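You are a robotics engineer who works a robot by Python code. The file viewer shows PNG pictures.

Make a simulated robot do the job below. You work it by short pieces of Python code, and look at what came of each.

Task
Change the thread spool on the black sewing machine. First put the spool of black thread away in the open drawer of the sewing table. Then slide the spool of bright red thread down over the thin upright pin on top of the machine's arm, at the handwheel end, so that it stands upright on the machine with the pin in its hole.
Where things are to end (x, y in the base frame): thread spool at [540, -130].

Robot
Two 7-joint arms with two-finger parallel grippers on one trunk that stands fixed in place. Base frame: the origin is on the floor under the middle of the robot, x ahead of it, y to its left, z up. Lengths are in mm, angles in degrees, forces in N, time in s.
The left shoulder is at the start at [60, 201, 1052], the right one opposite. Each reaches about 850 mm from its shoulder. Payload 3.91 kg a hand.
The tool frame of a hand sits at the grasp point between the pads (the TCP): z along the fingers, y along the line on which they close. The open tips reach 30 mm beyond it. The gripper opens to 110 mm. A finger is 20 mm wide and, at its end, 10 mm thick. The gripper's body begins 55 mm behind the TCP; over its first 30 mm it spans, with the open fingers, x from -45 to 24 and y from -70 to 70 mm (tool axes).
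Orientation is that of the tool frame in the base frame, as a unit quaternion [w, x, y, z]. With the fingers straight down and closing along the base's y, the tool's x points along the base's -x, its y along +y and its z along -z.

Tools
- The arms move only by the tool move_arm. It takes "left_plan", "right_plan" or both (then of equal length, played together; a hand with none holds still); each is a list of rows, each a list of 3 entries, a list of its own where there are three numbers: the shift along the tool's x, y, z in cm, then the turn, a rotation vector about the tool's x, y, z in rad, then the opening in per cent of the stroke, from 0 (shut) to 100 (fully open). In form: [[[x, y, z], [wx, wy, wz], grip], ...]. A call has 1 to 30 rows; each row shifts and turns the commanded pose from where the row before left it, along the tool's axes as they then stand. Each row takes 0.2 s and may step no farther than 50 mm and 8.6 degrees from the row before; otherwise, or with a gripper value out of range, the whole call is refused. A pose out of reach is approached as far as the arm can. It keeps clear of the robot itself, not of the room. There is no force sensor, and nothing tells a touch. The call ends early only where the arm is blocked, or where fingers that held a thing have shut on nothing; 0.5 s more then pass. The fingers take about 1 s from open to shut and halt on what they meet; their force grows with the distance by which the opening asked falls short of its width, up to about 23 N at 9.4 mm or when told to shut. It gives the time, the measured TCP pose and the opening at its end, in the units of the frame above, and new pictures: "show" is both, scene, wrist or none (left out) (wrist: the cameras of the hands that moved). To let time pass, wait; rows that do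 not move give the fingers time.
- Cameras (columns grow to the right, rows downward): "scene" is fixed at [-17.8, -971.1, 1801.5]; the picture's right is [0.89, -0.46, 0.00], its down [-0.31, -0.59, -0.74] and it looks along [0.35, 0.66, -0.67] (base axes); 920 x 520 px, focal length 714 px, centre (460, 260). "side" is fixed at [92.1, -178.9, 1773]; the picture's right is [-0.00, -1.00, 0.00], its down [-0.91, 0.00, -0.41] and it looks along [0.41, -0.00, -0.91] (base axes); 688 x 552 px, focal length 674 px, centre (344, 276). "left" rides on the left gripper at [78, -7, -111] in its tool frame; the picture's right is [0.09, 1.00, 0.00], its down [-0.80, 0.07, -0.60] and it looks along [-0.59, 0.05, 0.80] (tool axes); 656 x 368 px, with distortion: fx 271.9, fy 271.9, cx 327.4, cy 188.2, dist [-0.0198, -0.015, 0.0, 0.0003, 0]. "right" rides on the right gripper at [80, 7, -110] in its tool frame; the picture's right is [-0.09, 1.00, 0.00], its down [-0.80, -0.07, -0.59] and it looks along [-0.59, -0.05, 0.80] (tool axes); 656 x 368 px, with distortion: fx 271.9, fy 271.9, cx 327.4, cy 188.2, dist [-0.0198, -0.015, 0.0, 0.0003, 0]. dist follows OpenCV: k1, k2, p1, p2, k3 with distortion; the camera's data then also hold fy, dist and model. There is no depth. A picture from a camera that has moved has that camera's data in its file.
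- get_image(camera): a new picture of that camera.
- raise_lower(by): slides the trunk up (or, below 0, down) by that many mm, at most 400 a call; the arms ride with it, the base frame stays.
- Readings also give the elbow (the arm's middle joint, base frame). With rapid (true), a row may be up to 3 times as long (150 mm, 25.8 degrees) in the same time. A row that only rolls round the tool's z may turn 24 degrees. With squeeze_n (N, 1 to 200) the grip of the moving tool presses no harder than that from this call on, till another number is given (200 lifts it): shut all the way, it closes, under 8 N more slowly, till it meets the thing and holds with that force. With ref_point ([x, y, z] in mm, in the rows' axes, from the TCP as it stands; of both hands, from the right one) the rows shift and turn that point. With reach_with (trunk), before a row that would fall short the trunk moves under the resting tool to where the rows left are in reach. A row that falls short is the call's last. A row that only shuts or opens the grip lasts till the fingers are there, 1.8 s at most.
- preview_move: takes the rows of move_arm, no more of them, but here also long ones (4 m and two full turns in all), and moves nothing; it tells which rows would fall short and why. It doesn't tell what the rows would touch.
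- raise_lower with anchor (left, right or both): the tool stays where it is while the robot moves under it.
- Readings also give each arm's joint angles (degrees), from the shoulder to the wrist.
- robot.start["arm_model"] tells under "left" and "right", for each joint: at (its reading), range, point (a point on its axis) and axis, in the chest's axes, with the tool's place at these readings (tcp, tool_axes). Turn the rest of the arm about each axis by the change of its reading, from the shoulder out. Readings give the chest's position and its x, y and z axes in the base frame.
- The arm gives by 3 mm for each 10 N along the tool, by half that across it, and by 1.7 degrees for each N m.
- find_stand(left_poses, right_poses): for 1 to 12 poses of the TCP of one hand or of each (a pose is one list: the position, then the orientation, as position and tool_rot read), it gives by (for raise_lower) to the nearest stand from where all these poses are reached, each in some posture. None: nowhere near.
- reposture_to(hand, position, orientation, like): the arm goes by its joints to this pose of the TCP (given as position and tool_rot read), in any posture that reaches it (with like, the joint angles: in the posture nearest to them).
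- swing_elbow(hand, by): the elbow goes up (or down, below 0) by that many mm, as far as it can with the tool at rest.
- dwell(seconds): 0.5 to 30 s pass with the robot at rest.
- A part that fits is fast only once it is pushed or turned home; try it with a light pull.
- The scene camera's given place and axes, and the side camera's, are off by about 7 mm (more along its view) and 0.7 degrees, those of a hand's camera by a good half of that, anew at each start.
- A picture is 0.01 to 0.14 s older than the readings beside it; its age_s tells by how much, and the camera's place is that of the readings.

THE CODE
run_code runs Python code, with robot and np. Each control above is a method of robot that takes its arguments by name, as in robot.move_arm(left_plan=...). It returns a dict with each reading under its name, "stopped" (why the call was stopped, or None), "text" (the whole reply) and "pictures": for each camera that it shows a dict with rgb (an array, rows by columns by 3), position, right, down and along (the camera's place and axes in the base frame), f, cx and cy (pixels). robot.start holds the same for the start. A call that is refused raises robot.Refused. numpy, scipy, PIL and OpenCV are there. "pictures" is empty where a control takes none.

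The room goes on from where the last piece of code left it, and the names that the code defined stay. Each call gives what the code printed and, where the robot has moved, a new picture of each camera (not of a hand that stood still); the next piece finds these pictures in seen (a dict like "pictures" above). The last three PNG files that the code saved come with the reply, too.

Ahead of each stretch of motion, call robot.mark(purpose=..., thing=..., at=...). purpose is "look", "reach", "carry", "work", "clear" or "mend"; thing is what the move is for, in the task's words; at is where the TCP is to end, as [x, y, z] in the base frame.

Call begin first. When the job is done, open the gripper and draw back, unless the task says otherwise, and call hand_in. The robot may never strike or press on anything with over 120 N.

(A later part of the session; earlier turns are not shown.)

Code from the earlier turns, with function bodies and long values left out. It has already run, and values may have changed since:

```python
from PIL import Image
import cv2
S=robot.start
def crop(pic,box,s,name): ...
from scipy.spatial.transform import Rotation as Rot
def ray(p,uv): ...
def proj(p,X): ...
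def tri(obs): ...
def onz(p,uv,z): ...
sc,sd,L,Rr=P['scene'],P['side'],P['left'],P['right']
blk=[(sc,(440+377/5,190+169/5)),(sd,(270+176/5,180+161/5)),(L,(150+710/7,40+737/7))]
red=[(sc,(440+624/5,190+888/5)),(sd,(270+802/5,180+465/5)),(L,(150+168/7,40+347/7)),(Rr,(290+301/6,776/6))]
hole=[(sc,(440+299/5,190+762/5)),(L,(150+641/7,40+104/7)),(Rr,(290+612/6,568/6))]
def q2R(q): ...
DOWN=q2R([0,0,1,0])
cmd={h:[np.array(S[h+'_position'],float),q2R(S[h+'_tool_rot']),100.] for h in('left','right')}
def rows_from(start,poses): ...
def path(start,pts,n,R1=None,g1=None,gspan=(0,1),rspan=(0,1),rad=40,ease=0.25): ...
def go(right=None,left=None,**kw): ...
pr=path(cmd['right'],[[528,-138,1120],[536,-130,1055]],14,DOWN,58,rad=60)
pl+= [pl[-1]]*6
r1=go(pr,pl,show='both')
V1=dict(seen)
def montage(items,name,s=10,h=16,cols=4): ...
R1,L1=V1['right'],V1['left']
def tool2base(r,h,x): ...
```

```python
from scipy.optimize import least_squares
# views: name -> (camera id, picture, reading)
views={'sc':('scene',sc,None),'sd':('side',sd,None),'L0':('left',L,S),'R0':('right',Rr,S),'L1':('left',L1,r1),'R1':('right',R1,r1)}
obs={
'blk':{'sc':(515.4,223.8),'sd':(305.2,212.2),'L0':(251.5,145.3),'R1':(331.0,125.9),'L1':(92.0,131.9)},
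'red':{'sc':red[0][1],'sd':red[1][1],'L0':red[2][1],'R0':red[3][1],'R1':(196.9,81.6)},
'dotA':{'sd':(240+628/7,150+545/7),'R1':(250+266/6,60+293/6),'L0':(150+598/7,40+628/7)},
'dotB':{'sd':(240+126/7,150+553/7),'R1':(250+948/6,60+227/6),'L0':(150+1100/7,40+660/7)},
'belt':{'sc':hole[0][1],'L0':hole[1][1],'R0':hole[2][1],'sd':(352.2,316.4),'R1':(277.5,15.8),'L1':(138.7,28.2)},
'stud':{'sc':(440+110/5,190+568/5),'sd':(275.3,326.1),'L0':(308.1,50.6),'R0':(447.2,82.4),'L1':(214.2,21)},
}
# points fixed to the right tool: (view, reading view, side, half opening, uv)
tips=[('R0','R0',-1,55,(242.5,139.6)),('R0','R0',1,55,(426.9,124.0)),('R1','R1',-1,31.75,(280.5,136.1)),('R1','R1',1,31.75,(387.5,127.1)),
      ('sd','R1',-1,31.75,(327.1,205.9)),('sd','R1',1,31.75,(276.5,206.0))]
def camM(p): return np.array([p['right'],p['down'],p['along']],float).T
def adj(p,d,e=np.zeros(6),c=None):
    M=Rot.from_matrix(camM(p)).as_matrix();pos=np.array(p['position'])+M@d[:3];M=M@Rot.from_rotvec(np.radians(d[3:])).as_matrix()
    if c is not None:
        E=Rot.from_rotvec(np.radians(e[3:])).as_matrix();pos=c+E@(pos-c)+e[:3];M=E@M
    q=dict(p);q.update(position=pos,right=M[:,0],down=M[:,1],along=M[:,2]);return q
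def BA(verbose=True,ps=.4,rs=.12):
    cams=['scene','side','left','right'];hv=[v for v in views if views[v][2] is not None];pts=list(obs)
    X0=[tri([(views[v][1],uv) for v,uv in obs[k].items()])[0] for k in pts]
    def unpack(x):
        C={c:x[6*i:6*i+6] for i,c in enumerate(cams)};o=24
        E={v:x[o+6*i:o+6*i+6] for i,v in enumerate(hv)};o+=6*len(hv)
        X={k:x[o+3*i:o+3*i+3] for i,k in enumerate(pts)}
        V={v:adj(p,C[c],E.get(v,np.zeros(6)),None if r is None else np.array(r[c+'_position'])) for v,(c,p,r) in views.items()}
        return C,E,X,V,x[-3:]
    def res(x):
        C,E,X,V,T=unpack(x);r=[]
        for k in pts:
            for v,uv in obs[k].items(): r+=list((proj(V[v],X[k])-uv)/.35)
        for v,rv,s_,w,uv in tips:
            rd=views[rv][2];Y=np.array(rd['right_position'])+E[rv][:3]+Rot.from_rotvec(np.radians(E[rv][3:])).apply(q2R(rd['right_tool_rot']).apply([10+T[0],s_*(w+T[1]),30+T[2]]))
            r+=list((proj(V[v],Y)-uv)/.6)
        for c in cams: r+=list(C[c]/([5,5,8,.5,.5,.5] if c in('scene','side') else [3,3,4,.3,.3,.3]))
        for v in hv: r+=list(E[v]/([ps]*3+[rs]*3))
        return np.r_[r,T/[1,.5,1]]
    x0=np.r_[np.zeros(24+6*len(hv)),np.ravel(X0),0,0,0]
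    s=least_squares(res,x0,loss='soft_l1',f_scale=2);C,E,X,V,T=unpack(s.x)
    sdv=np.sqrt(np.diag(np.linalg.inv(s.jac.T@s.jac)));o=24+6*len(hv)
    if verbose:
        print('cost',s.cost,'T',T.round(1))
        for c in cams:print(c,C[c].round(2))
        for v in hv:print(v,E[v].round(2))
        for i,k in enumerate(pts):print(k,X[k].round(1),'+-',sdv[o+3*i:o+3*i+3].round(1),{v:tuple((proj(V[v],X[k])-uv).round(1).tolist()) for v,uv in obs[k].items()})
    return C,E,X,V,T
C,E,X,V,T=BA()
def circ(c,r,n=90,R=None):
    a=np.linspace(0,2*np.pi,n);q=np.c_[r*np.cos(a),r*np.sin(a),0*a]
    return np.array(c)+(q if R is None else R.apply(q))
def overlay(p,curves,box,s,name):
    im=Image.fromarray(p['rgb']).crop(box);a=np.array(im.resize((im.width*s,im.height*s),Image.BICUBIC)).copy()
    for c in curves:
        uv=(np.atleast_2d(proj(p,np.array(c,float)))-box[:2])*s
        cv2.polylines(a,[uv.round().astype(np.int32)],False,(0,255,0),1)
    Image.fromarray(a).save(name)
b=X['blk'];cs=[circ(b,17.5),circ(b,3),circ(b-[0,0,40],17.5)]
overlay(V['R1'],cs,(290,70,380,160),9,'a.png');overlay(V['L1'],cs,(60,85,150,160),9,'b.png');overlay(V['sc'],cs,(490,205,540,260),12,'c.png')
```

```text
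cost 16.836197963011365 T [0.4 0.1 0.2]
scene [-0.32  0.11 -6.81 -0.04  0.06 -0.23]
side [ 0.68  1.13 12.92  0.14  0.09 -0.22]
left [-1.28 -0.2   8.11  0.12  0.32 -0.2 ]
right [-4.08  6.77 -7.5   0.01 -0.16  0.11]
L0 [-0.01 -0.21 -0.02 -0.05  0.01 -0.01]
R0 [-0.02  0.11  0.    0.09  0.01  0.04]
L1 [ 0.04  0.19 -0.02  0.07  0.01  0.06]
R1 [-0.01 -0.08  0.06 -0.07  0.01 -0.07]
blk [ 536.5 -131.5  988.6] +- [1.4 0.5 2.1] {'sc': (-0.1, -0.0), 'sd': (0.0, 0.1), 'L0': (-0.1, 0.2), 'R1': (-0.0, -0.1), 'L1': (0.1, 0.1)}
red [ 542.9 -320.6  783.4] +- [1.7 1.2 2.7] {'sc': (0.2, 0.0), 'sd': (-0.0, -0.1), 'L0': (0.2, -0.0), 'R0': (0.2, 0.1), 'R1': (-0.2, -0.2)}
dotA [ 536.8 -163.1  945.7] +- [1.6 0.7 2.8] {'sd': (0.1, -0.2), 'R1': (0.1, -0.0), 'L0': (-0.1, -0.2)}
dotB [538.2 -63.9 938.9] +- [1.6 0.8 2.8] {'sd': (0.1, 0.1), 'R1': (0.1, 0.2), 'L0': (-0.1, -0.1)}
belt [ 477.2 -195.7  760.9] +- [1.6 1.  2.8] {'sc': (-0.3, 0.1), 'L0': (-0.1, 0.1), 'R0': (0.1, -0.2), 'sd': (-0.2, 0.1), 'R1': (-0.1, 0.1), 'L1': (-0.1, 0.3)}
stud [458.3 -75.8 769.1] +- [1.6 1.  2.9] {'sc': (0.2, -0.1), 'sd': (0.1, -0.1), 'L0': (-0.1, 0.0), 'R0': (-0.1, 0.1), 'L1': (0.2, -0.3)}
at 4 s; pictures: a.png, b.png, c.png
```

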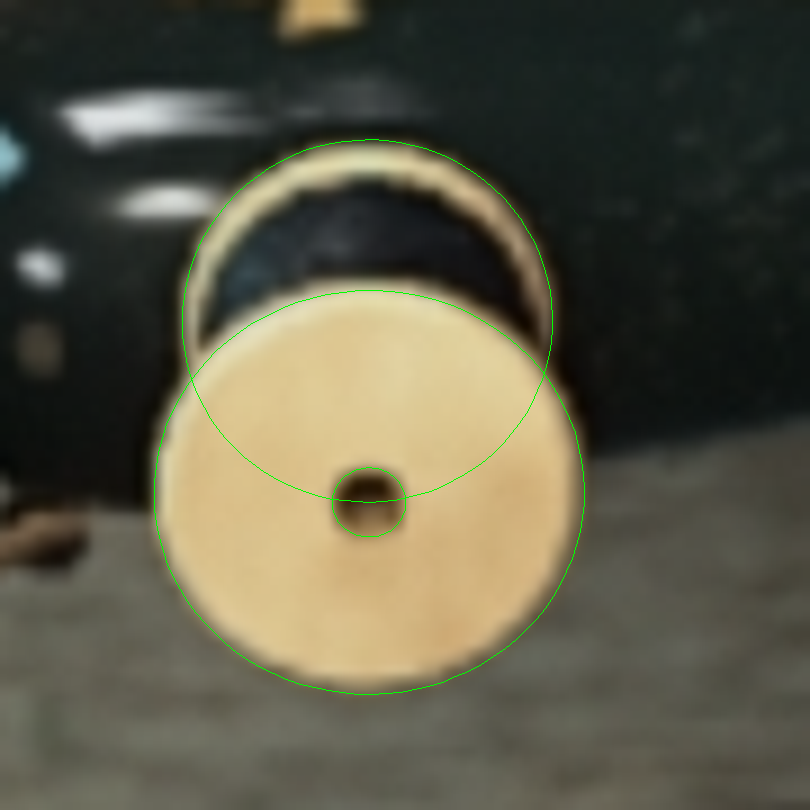

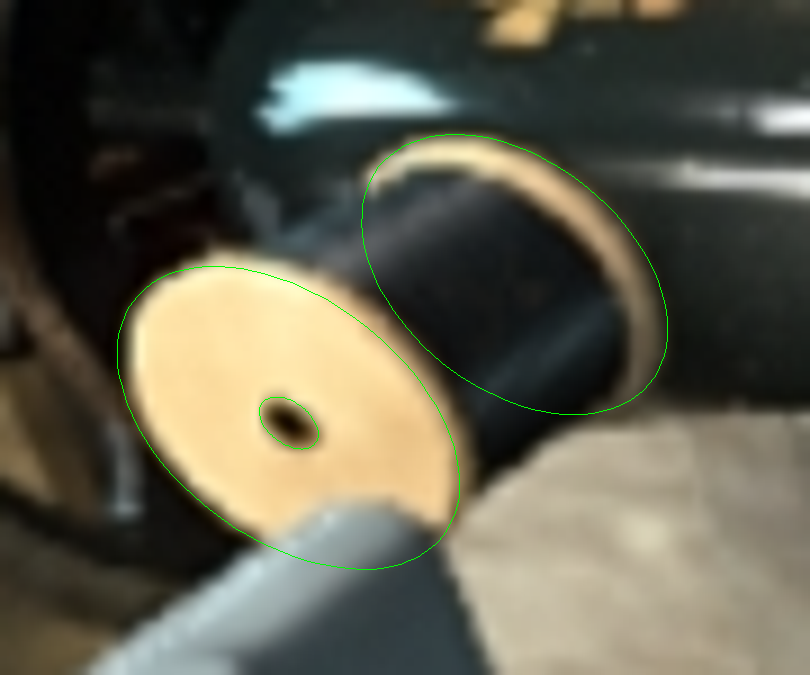

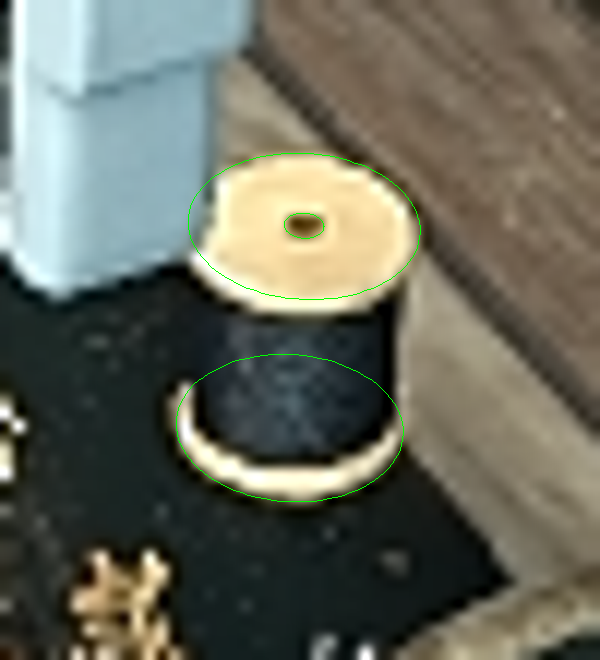

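```python
import inspect
PRI={'scene':[7,7,12,.5,.5,.5],'side':[7,7,12,.5,.5,.5],'left':[5,5,8,.4,.4,.4],'right':[5,5,8,.4,.4,.4]}
def BA(verbose=True,ps=.4,rs=.12):
    cams=['scene','side','left','right'];hv=[v for v in views if views[v][2] is not None];pts=list(obs)
    X0=[tri([(views[v][1],uv) for v,uv in obs[k].items()])[0] for k in pts]
    def unpack(x):
        C={c:x[6*i:6*i+6] for i,c in enumerate(cams)};o=24
        E={v:x[o+6*i:o+6*i+6] for i,v in enumerate(hv)};o+=6*len(hv)
        X={k:x[o+3*i:o+3*i+3] for i,k in enumerate(pts)}
        V={v:adj(p,C[c],E.get(v,np.zeros(6)),None if r is None else np.array(r[c+'_position'])) for v,(c,p,r) in views.items()}
        return C,E,X,V,x[-3:]
    def res(x):
        C,E,X,V,T=unpack(x);r=[]
        for k in pts:
            for v,uv in obs[k].items(): r+=list((proj(V[v],X[k])-uv)/.3)
        for v,rv,s_,w,uv in tips:
            rd=views[rv][2];Y=np.array(rd['right_position'])+E[rv][:3]+Rot.from_rotvec(np.radians(E[rv][3:])).apply(q2R(rd['right_tool_rot']).apply([10+T[0],s_*(w+T[1]),30+T[2]]))
            r+=list((proj(V[v],Y)-uv)/.6)
        for c in cams: r+=list(C[c]/PRI[c])
        for v in hv: r+=list(E[v]/([ps]*3+[rs]*3))
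        return np.r_[r,T/[1,.5,1]]
    x0=np.r_[np.zeros(24+6*len(hv)),np.ravel(X0),0,0,0]
    s=least_squares(res,x0,loss='soft_l1',f_scale=2);C,E,X,V,T=unpack(s.x)
    sdv=np.sqrt(np.diag(np.linalg.inv(s.jac.T@s.jac)));o=24+6*len(hv)
    if verbose:
        print('cost',s.cost,'T',T.round(1))
        for c in cams:print(c,C[c].round(2))
        for v in hv:print(v,E[v].round(2))
        for i,k in enumerate(pts):print(k,X[k].round(1),'+-',sdv[o+3*i:o+3*i+3].round(1),{v:tuple((proj(V[v],X[k])-uv).round(1).tolist()) for v,uv in obs[k].items()})
    return C,E,X,V,T
C,E,X,V,T=BA()
b=X['blk']
off=np.array(r1['right_position'])-cmd['right'][0]
tgt=np.array([b[0],b[1],max(b[2]-3,983)])-off*0.8
print(tgt)
assert abs(b[0]-537.5)<3 and abs(b[1]+131.5)<2 and 982<b[2]<992
r2=go(path(cmd['right'],[[tgt[0],tgt[1],1025],tgt],7,rad=10),show='both')
```

```text
cost 12.65086169972397 T [0.2 0.1 0.1]
scene [-0.63  1.22 -8.79  0.01  0.08 -0.23]
side [ 0.47  0.42 13.5   0.11  0.1  -0.22]
left [-1.99  0.26  8.73  0.2   0.4  -0.23]
right [-4.07  7.01 -7.5   0.01 -0.16  0.12]
L0 [ 0.03 -0.18 -0.01 -0.05 -0.   -0.01]
R0 [-0.01  0.11 -0.    0.08  0.01  0.04]
L1 [-0.02  0.16 -0.    0.07  0.02  0.05]
R1 [ 0.   -0.09  0.03 -0.07 -0.   -0.07]
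blk [ 536.8 -131.5  988.4] +- [1.4 0.5 2.1] {'sc': (-0.1, 0.0), 'sd': (0.0, 0.1), 'L0': (0.0, 0.2), 'R1': (-0.0, -0.1), 'L1': (0.0, 0.0)}
red [ 543.2 -320.8  782.9] +- [1.8 1.3 2.7] {'sc': (0.2, -0.0), 'sd': (-0.0, -0.0), 'L0': (0.2, -0.1), 'R0': (0.1, 0.1), 'R1': (-0.1, -0.2)}
dotA [ 537.1 -163.1  945.6] +- [1.6 0.6 2.7] {'sd': (0.1, -0.2), 'R1': (0.1, -0.0), 'L0': (-0.1, -0.2)}
dotB [538.2 -64.  939.3] +- [1.5 0.8 2.6] {'sd': (0.0, 0.1), 'R1': (0.1, 0.1), 'L0': (-0.1, -0.1)}
belt [ 477.4 -195.8  760.7] +- [1.6 1.1 2.8] {'sc': (-0.3, 0.1), 'L0': (-0.1, 0.1), 'R0': (0.1, -0.2), 'sd': (-0.2, 0.1), 'R1': (-0.1, 0.1), 'L1': (-0.1, 0.3)}
stud [458.4 -76.  769.2] +- [1.6 1.  2.9] {'sc': (0.2, -0.1), 'sd': (0.1, -0.1), 'L0': (-0.1, 0.0), 'R0': (-0.1, 0.1), 'L1': (0.2, -0.3)}
[ 538.10899533 -132.439513    984.22429209]
stopped None t 6.1 R [537.1, -131.4, 985.3] [0.002, -0.002, 1.0, -0.003] 63.3 cmd [ 538.1 -132.4  984.2] J [8.9, 45.1, 37.8, 79.3, -46.2, 77.0, 38.2] chest [2.5, 0.2, 1051.5]
at 6 s; pictures: scene, right, side
```

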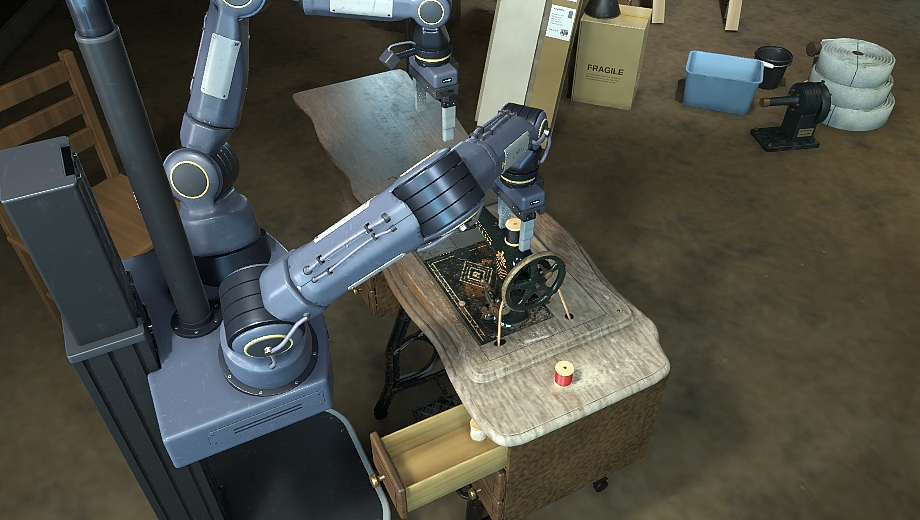

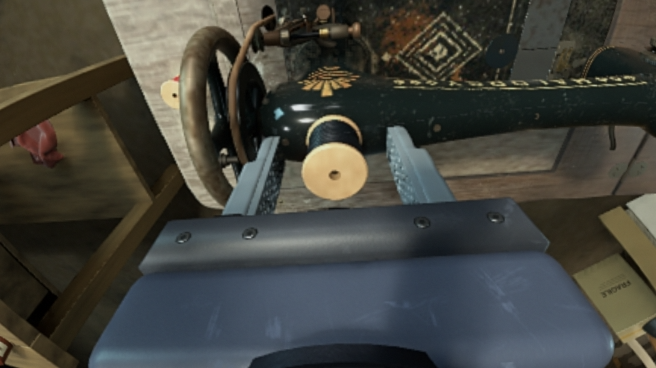

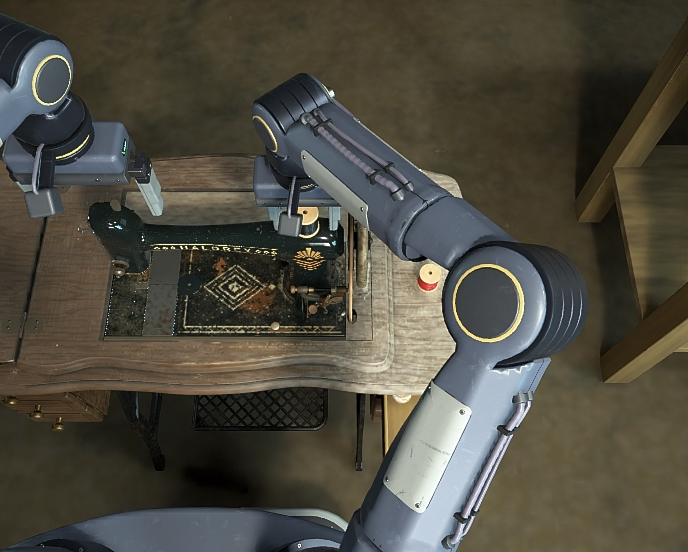

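```python
V2=dict(seen);R2=V2['right'];L2=robot.get_image(camera='left')['pictures']['left']
A2=adj(R2,C['right'])
cs=[circ(b,17),circ(b,2.8),circ(b-[0,0,39],17)]
overlay(A2,cs,(270,100,400,210),8,'a.png')
montage([(R2,proj(A2,X[k])) for k in('blk','red','dotA','dotB','belt')],'b.png')
crop(L2,(40,70,180,180),7,'c.png')
```

```text
at 6 s; pictures: a.png, b.png, c.png
```

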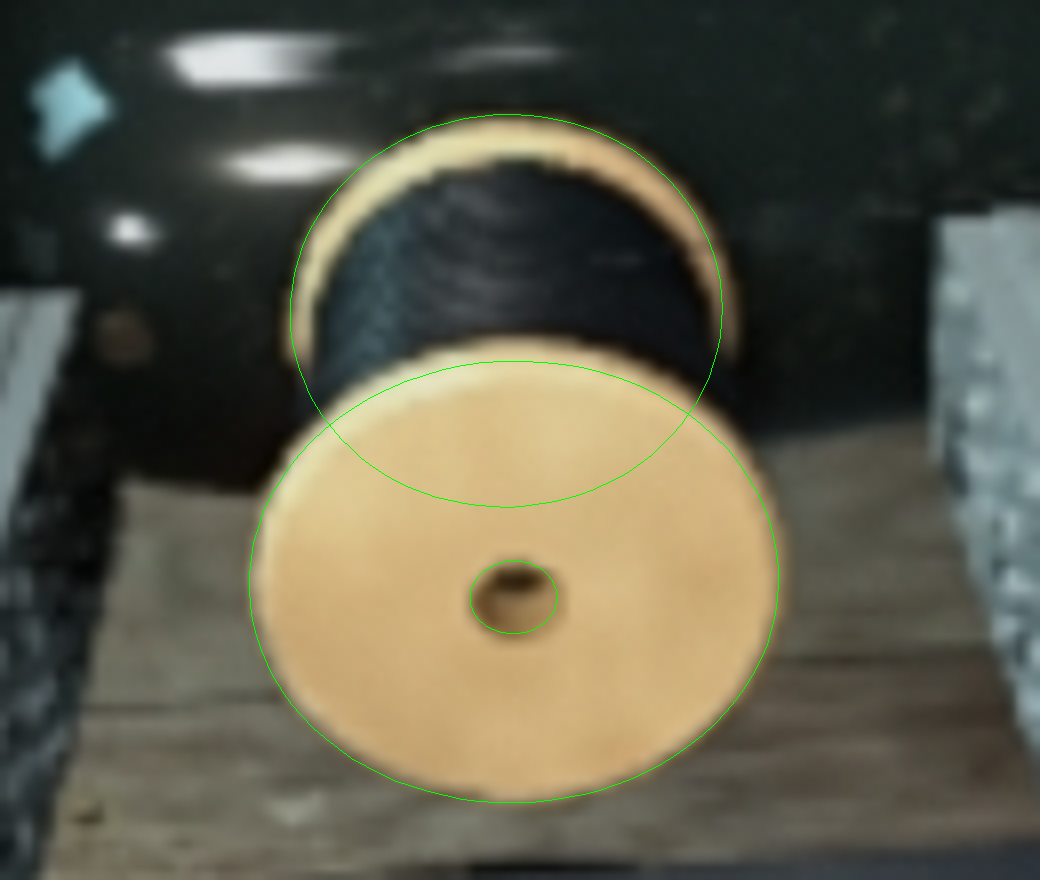

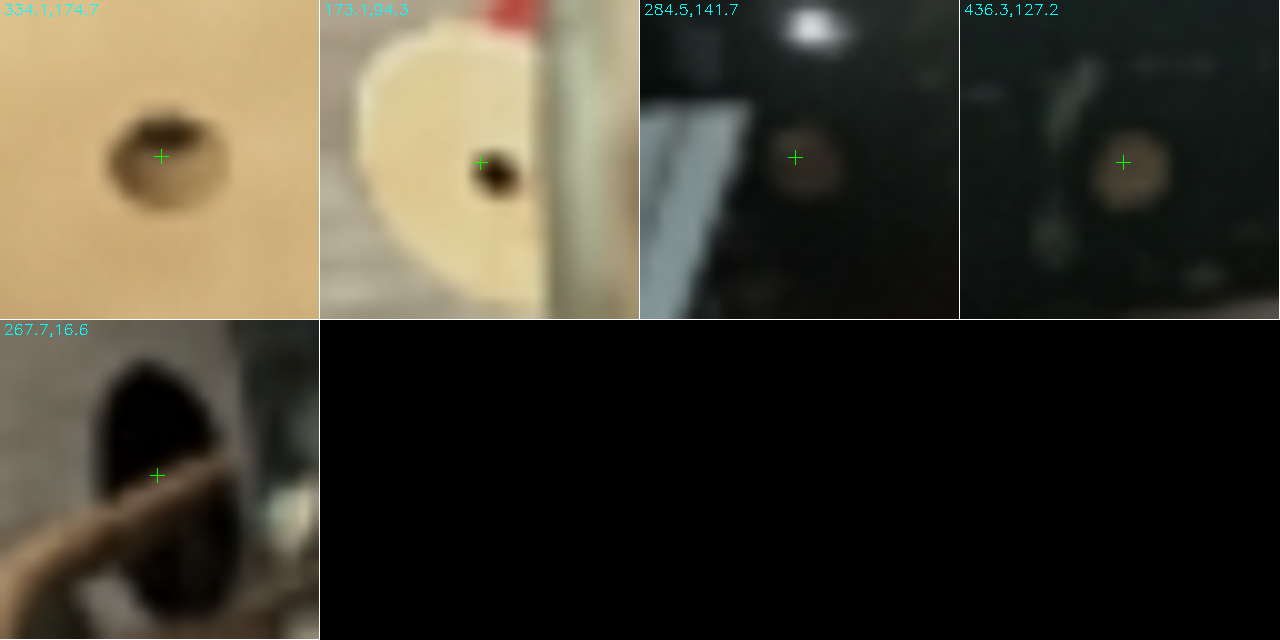

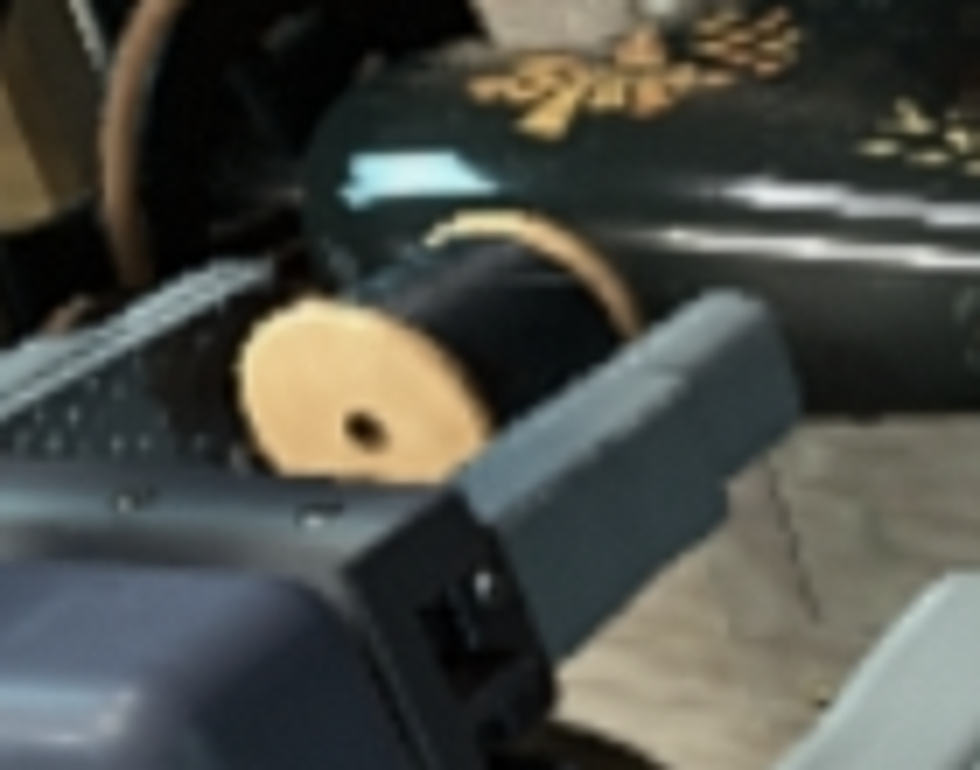

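```python
views['R2']=('right',R2,r2)
obs['blk']['R2']=(334.8,175.1);obs['red']['R2']=(174.6,95.4);obs['dotA']['R2']=(285.5,142.2);obs['dotB']['R2']=(437.1,128.0);obs['belt']['R2']=(268.8,18.0)
C,E,X,V,T=BA()
p,R,g=cmd['right']
r3=go([[p,R,0]],squeeze_n=15,show='both')
R3=r3['pictures']['right'];b=X['blk']
overlay(adj(R3,C['right'],E['R2'],np.array(r3['right_position'])),[circ(b,17),circ(b,3),circ(b-[0,0,39],17)],(270,100,400,210),8,'a.png')
```

```text
cost 14.486644498086712 T [0.2 0.1 0.1]
scene [ -0.75   1.92 -10.01   0.02   0.11  -0.27]
side [ 0.76  1.46 13.06  0.18  0.08 -0.21]
left [-2.06  0.1   9.2   0.13  0.45 -0.21]
right [-4.04  6.98 -7.55 -0.01 -0.17  0.13]
L0 [ 0.   -0.2  -0.02 -0.06 -0.   -0.02]
R0 [ 0.01  0.11 -0.    0.08 -0.    0.04]
L1 [0.01 0.19 0.01 0.08 0.02 0.06]
R1 [ 0.16  0.05  0.01 -0.   -0.09 -0.02]
R2 [-0.18 -0.14  0.02 -0.06  0.1  -0.05]
blk [ 537.5 -131.3  987.7] +- [1.3 0.4 1.9] {'sc': (-0.1, 0.1), 'sd': (0.0, 0.1), 'L0': (0.0, 0.2), 'R1': (-0.1, -0.0), 'L1': (-0.0, 0.1), 'R2': (0.0, -0.0)}
red [ 544.3 -320.8  781.6] +- [1.6 1.1 2.3] {'sc': (0.2, 0.0), 'sd': (-0.0, -0.1), 'L0': (0.1, -0.0), 'R0': (0.2, 0.1), 'R1': (-0.0, -0.1), 'R2': (-0.1, -0.1)}
dotA [ 537.8 -163.   944.7] +- [1.4 0.5 2.3] {'sd': (0.2, -0.1), 'R1': (0.2, -0.0), 'L0': (-0.1, -0.2), 'R2': (0.0, 0.1)}
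dotB [538.5 -63.7 939.5] +- [1.4 0.6 2.1] {'sd': (-0.0, 0.0), 'R1': (0.1, 0.1), 'L0': (-0.1, -0.1), 'R2': (-0.0, -0.0)}
belt [ 478.4 -195.5  759.3] +- [1.5 0.9 2.5] {'sc': (-0.3, 0.1), 'L0': (-0.0, 0.1), 'R0': (0.1, -0.2), 'sd': (-0.2, 0.1), 'R1': (-0.1, 0.2), 'L1': (-0.1, 0.3), 'R2': (-0.0, -0.1)}
stud [459.3 -75.6 768. ] +- [1.5 0.8 2.6] {'sc': (0.2, -0.2), 'sd': (0.1, -0.1), 'L0': (-0.1, 0.0), 'R0': (-0.1, 0.1), 'L1': (0.2, -0.3)}
stopped None t 7.7 R [537.3, -131.4, 985.6] [-0.002, -0.002, 1.0, -0.002] 33.3 cmd [ 538.1 -132.4  984.2] J [8.9, 45.2, 37.8, 79.0, -45.9, 77.3, 37.9] chest [2.5, 0.2, 1051.5]
at 8 s; pictures: scene, right, side, a.png
```

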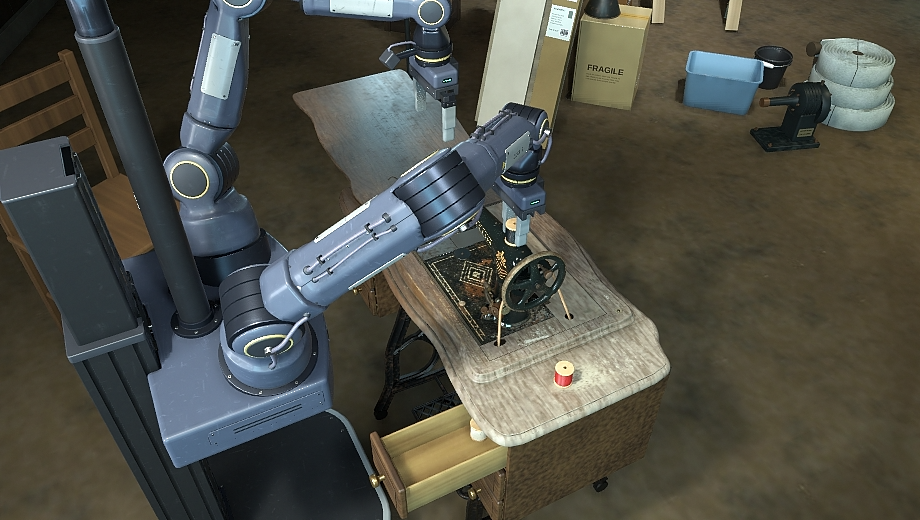

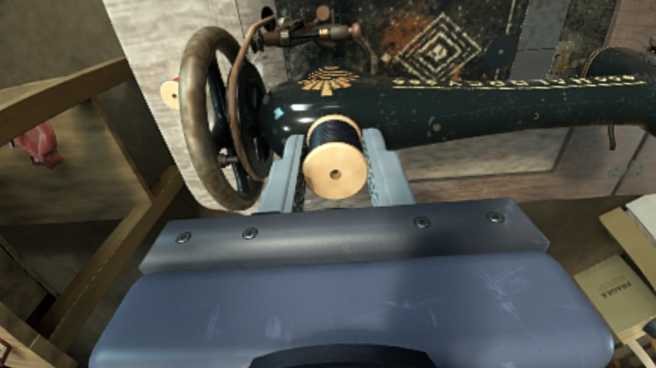

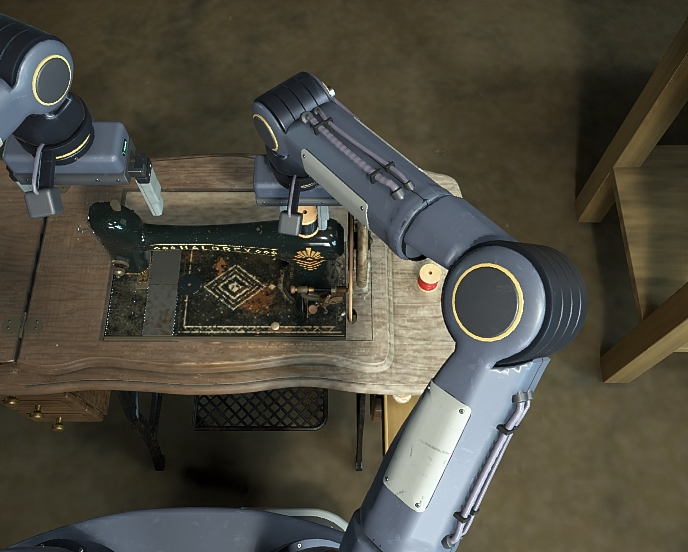

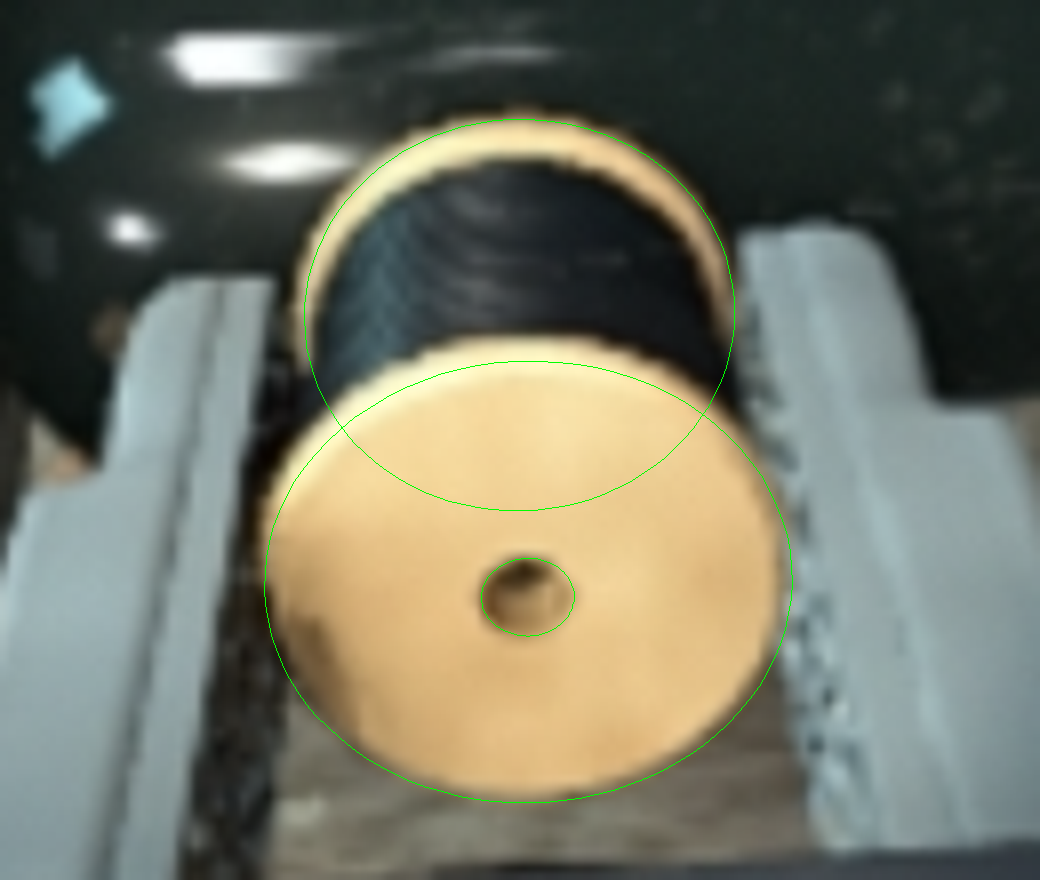

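```python
pin_cmd=cmd['right'][0].copy()
robot.mark(purpose='carry',thing='spool of black thread',at=[280,-303,665])
r4=go(path(cmd['right'],[pin_cmd+[0,0,85]],8),show='both')
R4=r4['pictures']['right'];L4=robot.get_image(camera='left')['pictures']['left']
crop(R4,(270,60,400,210),7,'a.png');crop(L4,(40,70,180,180),7,'b.png');crop(r4['pictures']['side'],(260,170,360,270),8,'c.png')
```

```text
stopped None t 9.8 R [537.6, -131.2, 1071.4] [-0.002, -0.001, 1.0, -0.002] 33.5 cmd [ 538.1 -132.4 1069.2] J [5.9, 41.0, 40.8, 70.5, -42.8, 89.0, 35.1] chest [2.3, 0.2, 1051.0]
Traceback (most recent call last):
  File "code12", line 6, in <module>
    crop(R4,(270,60,400,210),7,'a.png');crop(L4,(40,70,180,180),7,'b.png');crop(r4['pictures']['side'],(260,170,360,270),8,'c.png')
                                                                                ~~~~~~~~~~~~~~^^^^^^^^
KeyError: 'side'
at 10 s; pictures: scene, right, side, a.png, b.png
```

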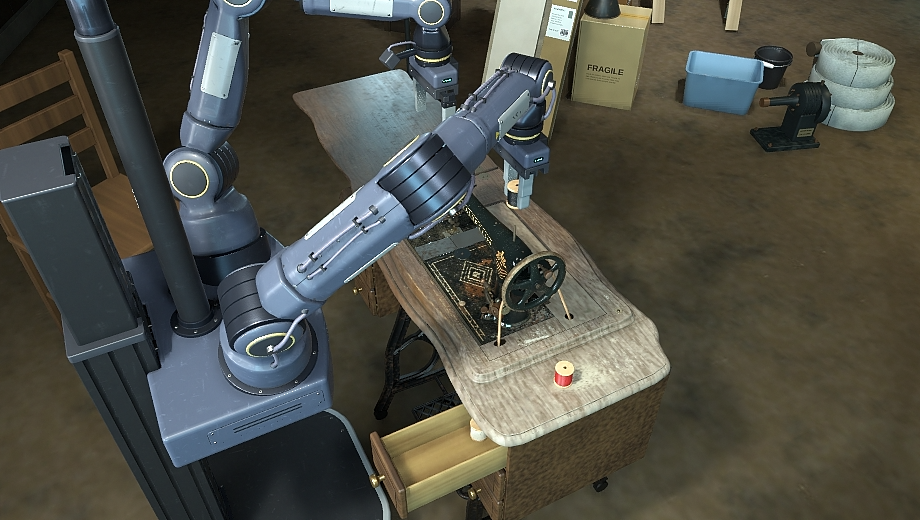

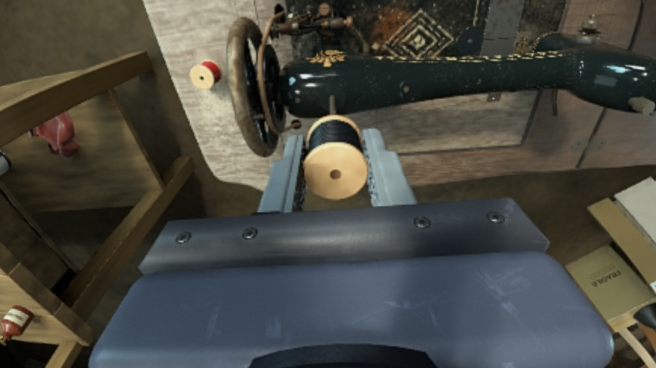

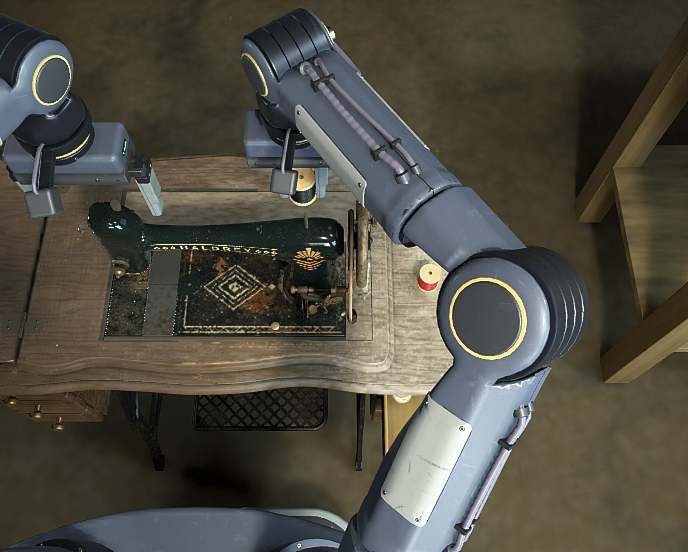

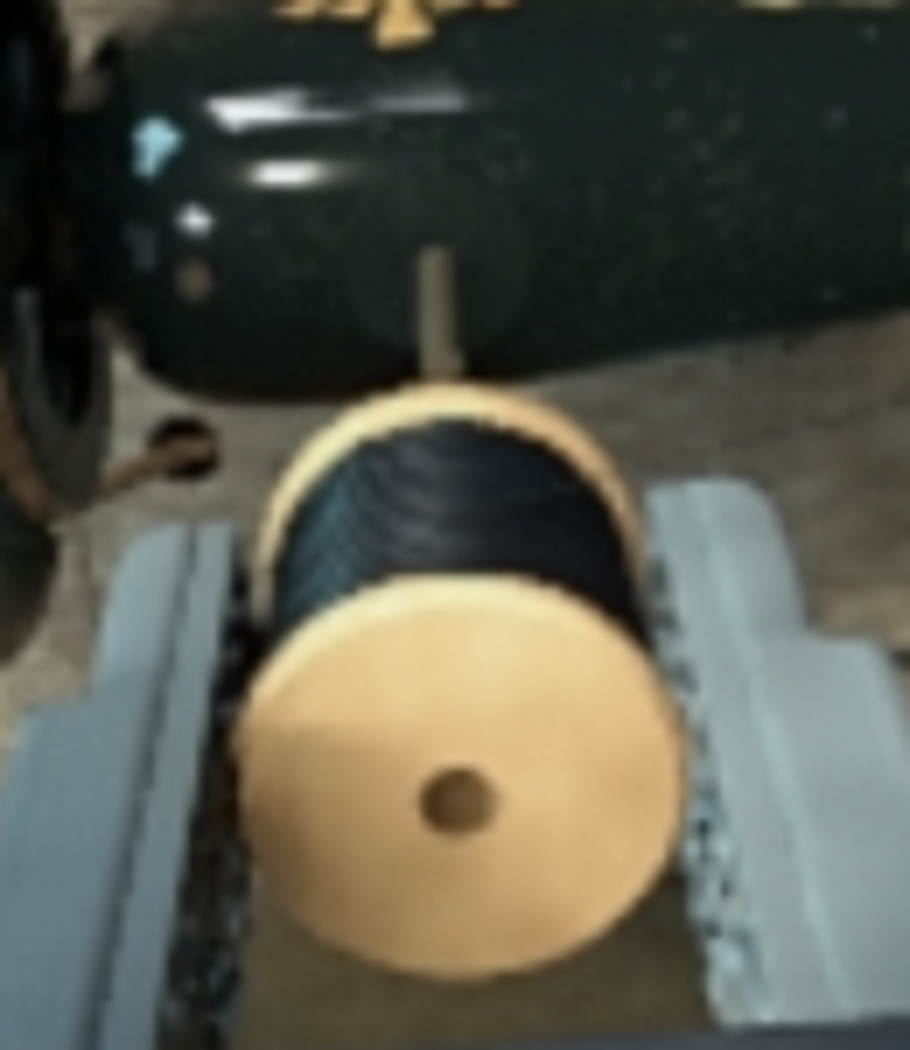

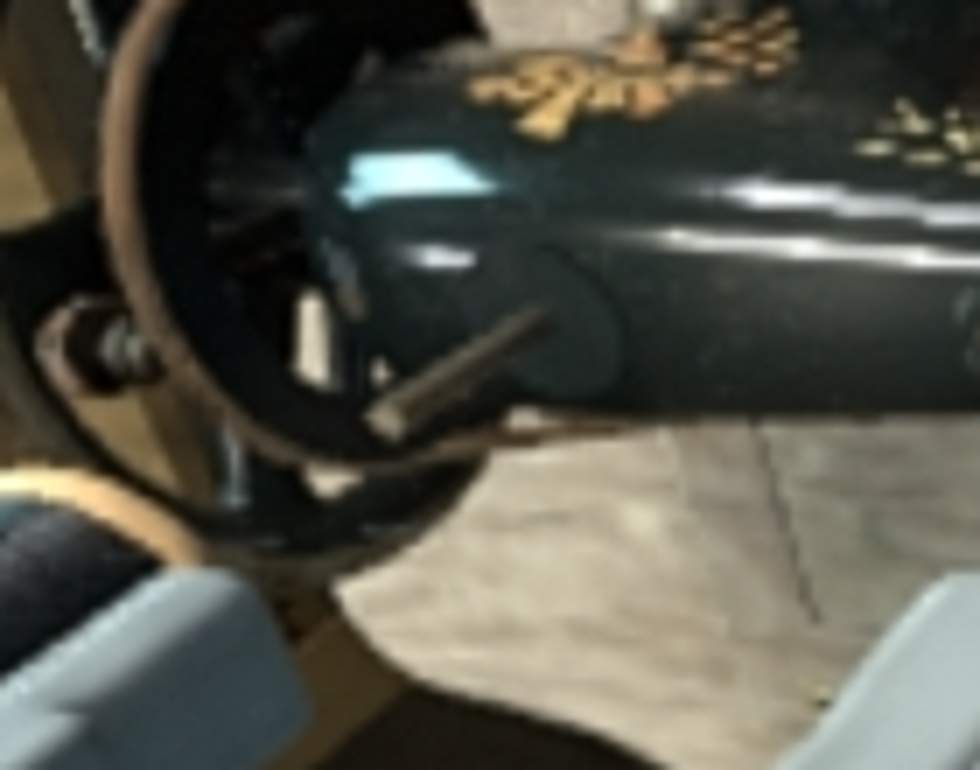

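```python
V4=dict(seen)
def avgpic(cam,n=6):
    ps=[robot.get_image(camera=cam)['pictures'][cam] for _ in range(n)]
    q=dict(ps[0]);q['rgb']=np.mean([p['rgb'].astype(float) for p in ps],0).round().astype(np.uint8);return q
A4=adj(R4,C['right'])
def gam(p,g=.6):
    q=dict(p);q['rgb']=(255*(p['rgb']/255.)**g).astype(np.uint8);return q
tipg=b-[0,0,4];baseg=b-[0,0,39]
AL=dict(V['L1']);AL['rgb']=L4['rgb'];AS=dict(V['sd']);AS['rgb']=V4['side']['rgb'];AC=dict(V['sc']);AC['rgb']=V4['scene']['rgb']
montage([(R4,proj(A4,X[k])) for k in('red','dotA','dotB','belt')]+[(gam(p),proj(p,x)) for x in(tipg,baseg) for p in(A4,AL,AS,AC)],'a.png')
print('FR',tri([(V['sc'],(350+285/5,380+540/5)),(V['sd'],(360+620/6,370+800/6))]))
print('FL',tri([(V['sc'],(350+158/5,380+292/5)),(V['sd'],(360+168/6,370+803/6))]))
print('front top R',tri([(V['sc'],(350+270/5,380+545/5)),(V['sd'],(360+665/6,370+815/6))]))
for z in(690,695):
  print(z,[onz(V['sd'],(360+u/6,370+v/6),z).round() for u,v in((153,160),(168,790),(572,130),(617,790))],[onz(V['sc'],(350+u/5,380+v/5),z).round() for u,v in((165,290),(560,122),(290,537),(745,332))])
for z in (615,620,625,630):
    print(z,'floor-left wall',onz(V['sc'],(350+400/5,380+312/5),z).round(),'white',onz(V['sc'],(350+642/5,380+278/5),z).round(),onz(V['sd'],(360+255/6,370+145/6),z).round())
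print('table edge',onz(V['sd'],(360+400/6,370+150/6),730))
```

```text
FR (array([ 202.4, -362.3,  695.5]), [array([-0.,  0.]), array([ 0., -0.])])
FL (array([ 202.4, -249. ,  694. ]), [array([-0.3,  0.1]), array([ 0. , -0.3])])
front top R (array([ 195.7, -370.2,  710.8]), [array([ 0.9, -0.4]), array([-0.1,  1.2])])
690 [array([ 367., -250.,  690.]), array([ 205., -249.,  690.]), array([ 375., -363.,  690.]), array([ 205., -363.,  690.])] [array([ 206., -247.,  690.]), array([ 370., -247.,  690.]), array([ 206., -359.,  690.]), array([ 386., -360.,  690.])]
695 [array([ 366., -249.,  695.]), array([ 205., -249.,  695.]), array([ 374., -362.,  695.]), array([ 205., -362.,  695.])] [array([ 205., -250.,  695.]), array([ 368., -250.,  695.]), array([ 205., -362.,  695.]), array([ 384., -363.,  695.])]
615 floor-left wall [ 299. -249.  615.] white [ 390. -279.  615.] [ 390. -284.  615.]
620 floor-left wall [ 298. -252.  620.] white [ 388. -282.  620.] [ 389. -284.  620.]
625 floor-left wall [ 296. -255.  625.] white [ 386. -284.  625.] [ 388. -283.  625.]
630 floor-left wall [ 295. -258.  630.] white [ 385. -287.  630.] [ 386. -283.  630.]
table edge [ 359.3215572  -311.21368661  730.        ]
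at 10 s; pictures: a.png
```

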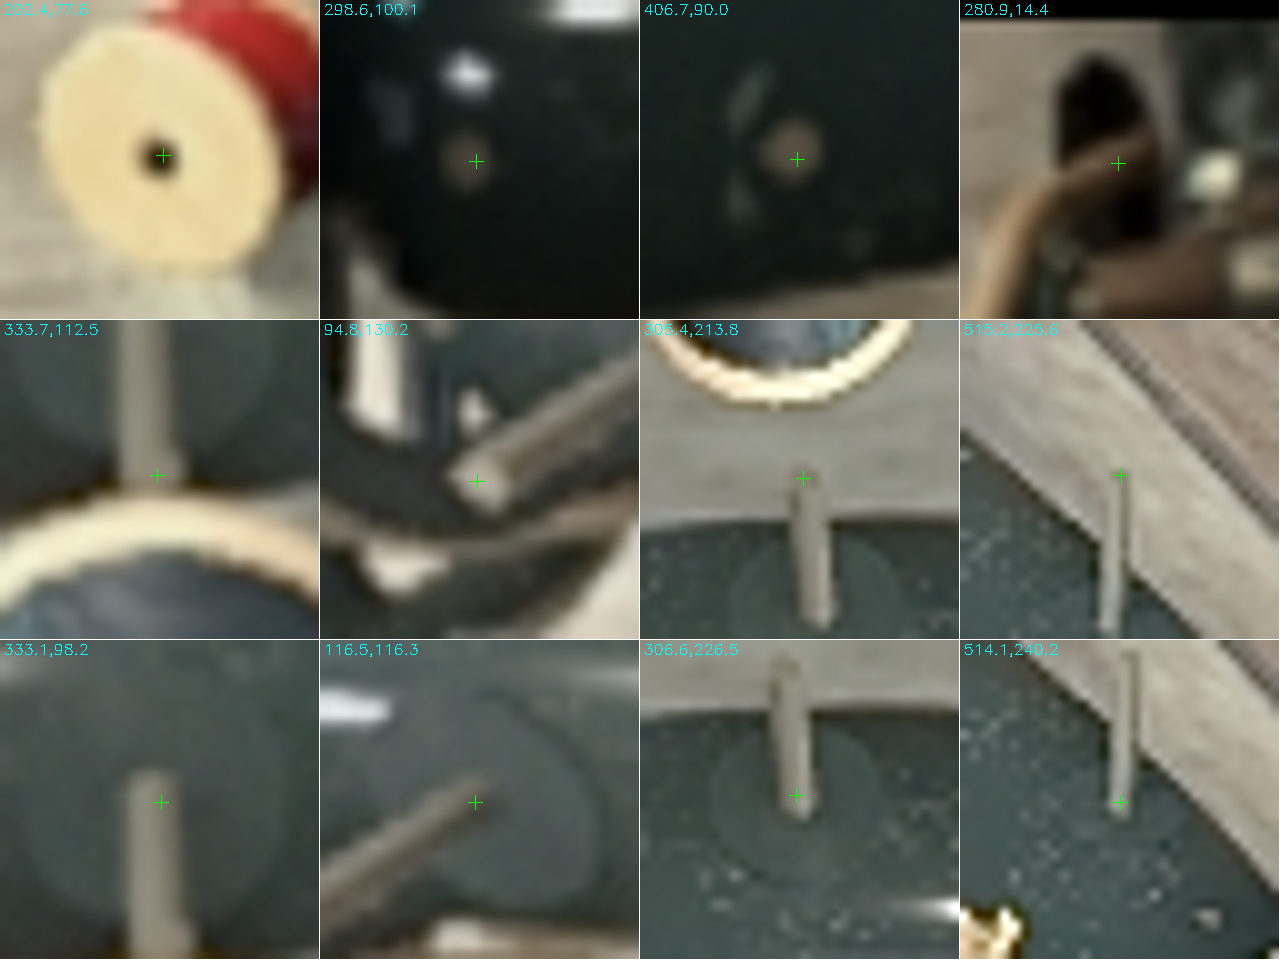

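```python
views['R4']=('right',R4,r4)
obs['red']['R4']=(200.0,77.9);obs['dotA']['R4']=(297.6,99.9);obs['dotB']['R4']=(406.2,89.2);obs['belt']['R4']=(280.0,14.0)
obs['pin']={'L1':(95.1,130.1),'sd':(305.4,213.9),'sc':(515.2,225.8)}
C,E,X,V,T=BA(False)
print({k:v.round(1) for k,v in X.items()})
pr=path(cmd['right'],[[400,-215,1060],[277,-306,880],[277,-306,725]],18,rad=[70,90])
pv=robot.preview_move(right_plan=rows_from(cmd['right'],pr+[[np.array([277,-306,655.]),DOWN,0]]))['text'];print(pv)
assert 'every row is in reach' in pv
robot.mark(purpose='carry',thing='spool of black thread',at=[277,-305,657])
r5=go(pr,show='both')
```

```text
{'blk': array([ 537.3, -131.4,  987.9]), 'red': array([ 544.3, -321.1,  782.2]), 'dotA': array([ 537.8, -163.1,  944.8]), 'dotB': array([538.3, -63.9, 939.8]), 'belt': array([ 478.3, -195.7,  759.6]), 'stud': array([459.2, -75.8, 768.2]), 'pin': array([ 537.5, -131.4,  983.5])}
every row is in reach
stopped None t 13.8 R [274.3, -305.7, 726.5] [0.0, 0.0, 1.0, -0.001] 33.5 cmd [ 277. -306.  725.] J [44.3, 46.9, 12.5, 131.8, -111.7, 27.1, 74.6] chest [1.9, -0.3, 1050.5]
at 14 s; pictures: scene, right, side
```

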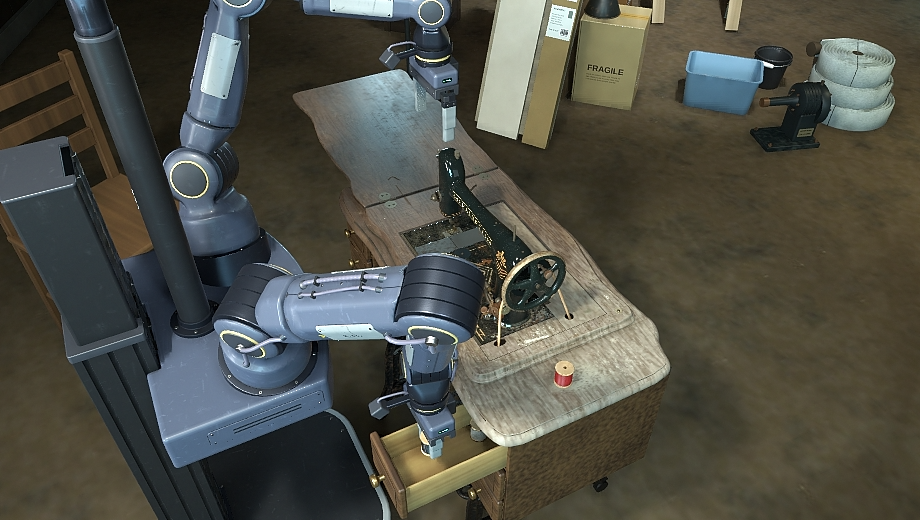

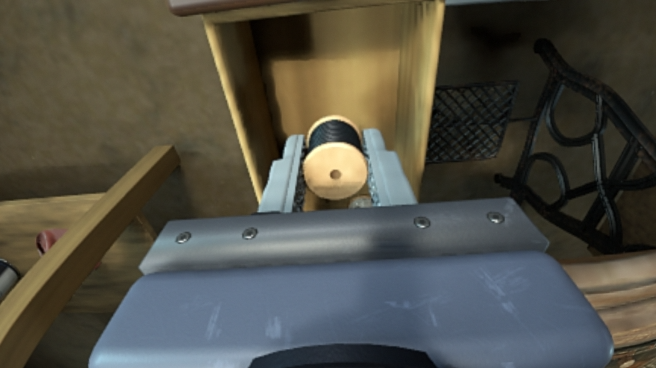

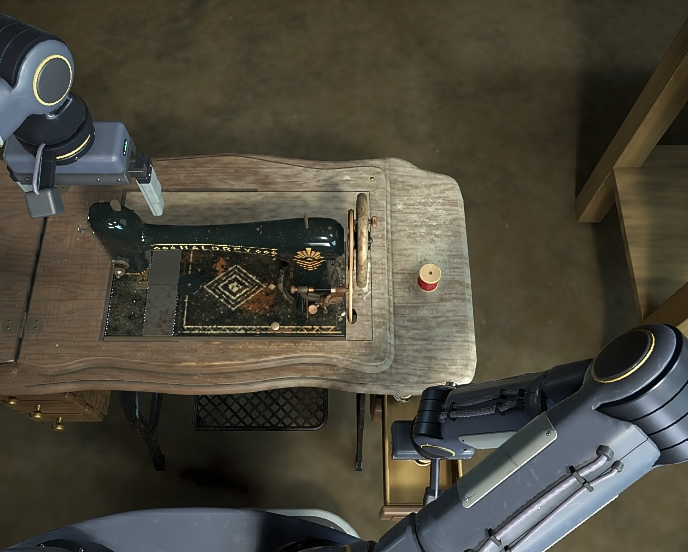

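```python
V5=dict(seen);R5=V5['right'];A5=adj(R5,C['right'])
crop(gam(R5,.7),(170,0,470,220),4,'a.png')
def box(z,x0=206,x1=380,y0=-251,y1=-360):return [[x1,y0,z],[x0,y0,z],[x0,y1,z],[x1,y1,z]]
overlay(gam(A5,.7),[box(695),box(620)],(170,0,470,220),4,'b.png')
overlay(V['sc'],[box(695),box(620),circ([388,-283,620],17),circ([388,-283,659],17)],(360,390,530,520),7,'c.png')
```

```text
at 14 s; pictures: a.png, b.png, c.png
```

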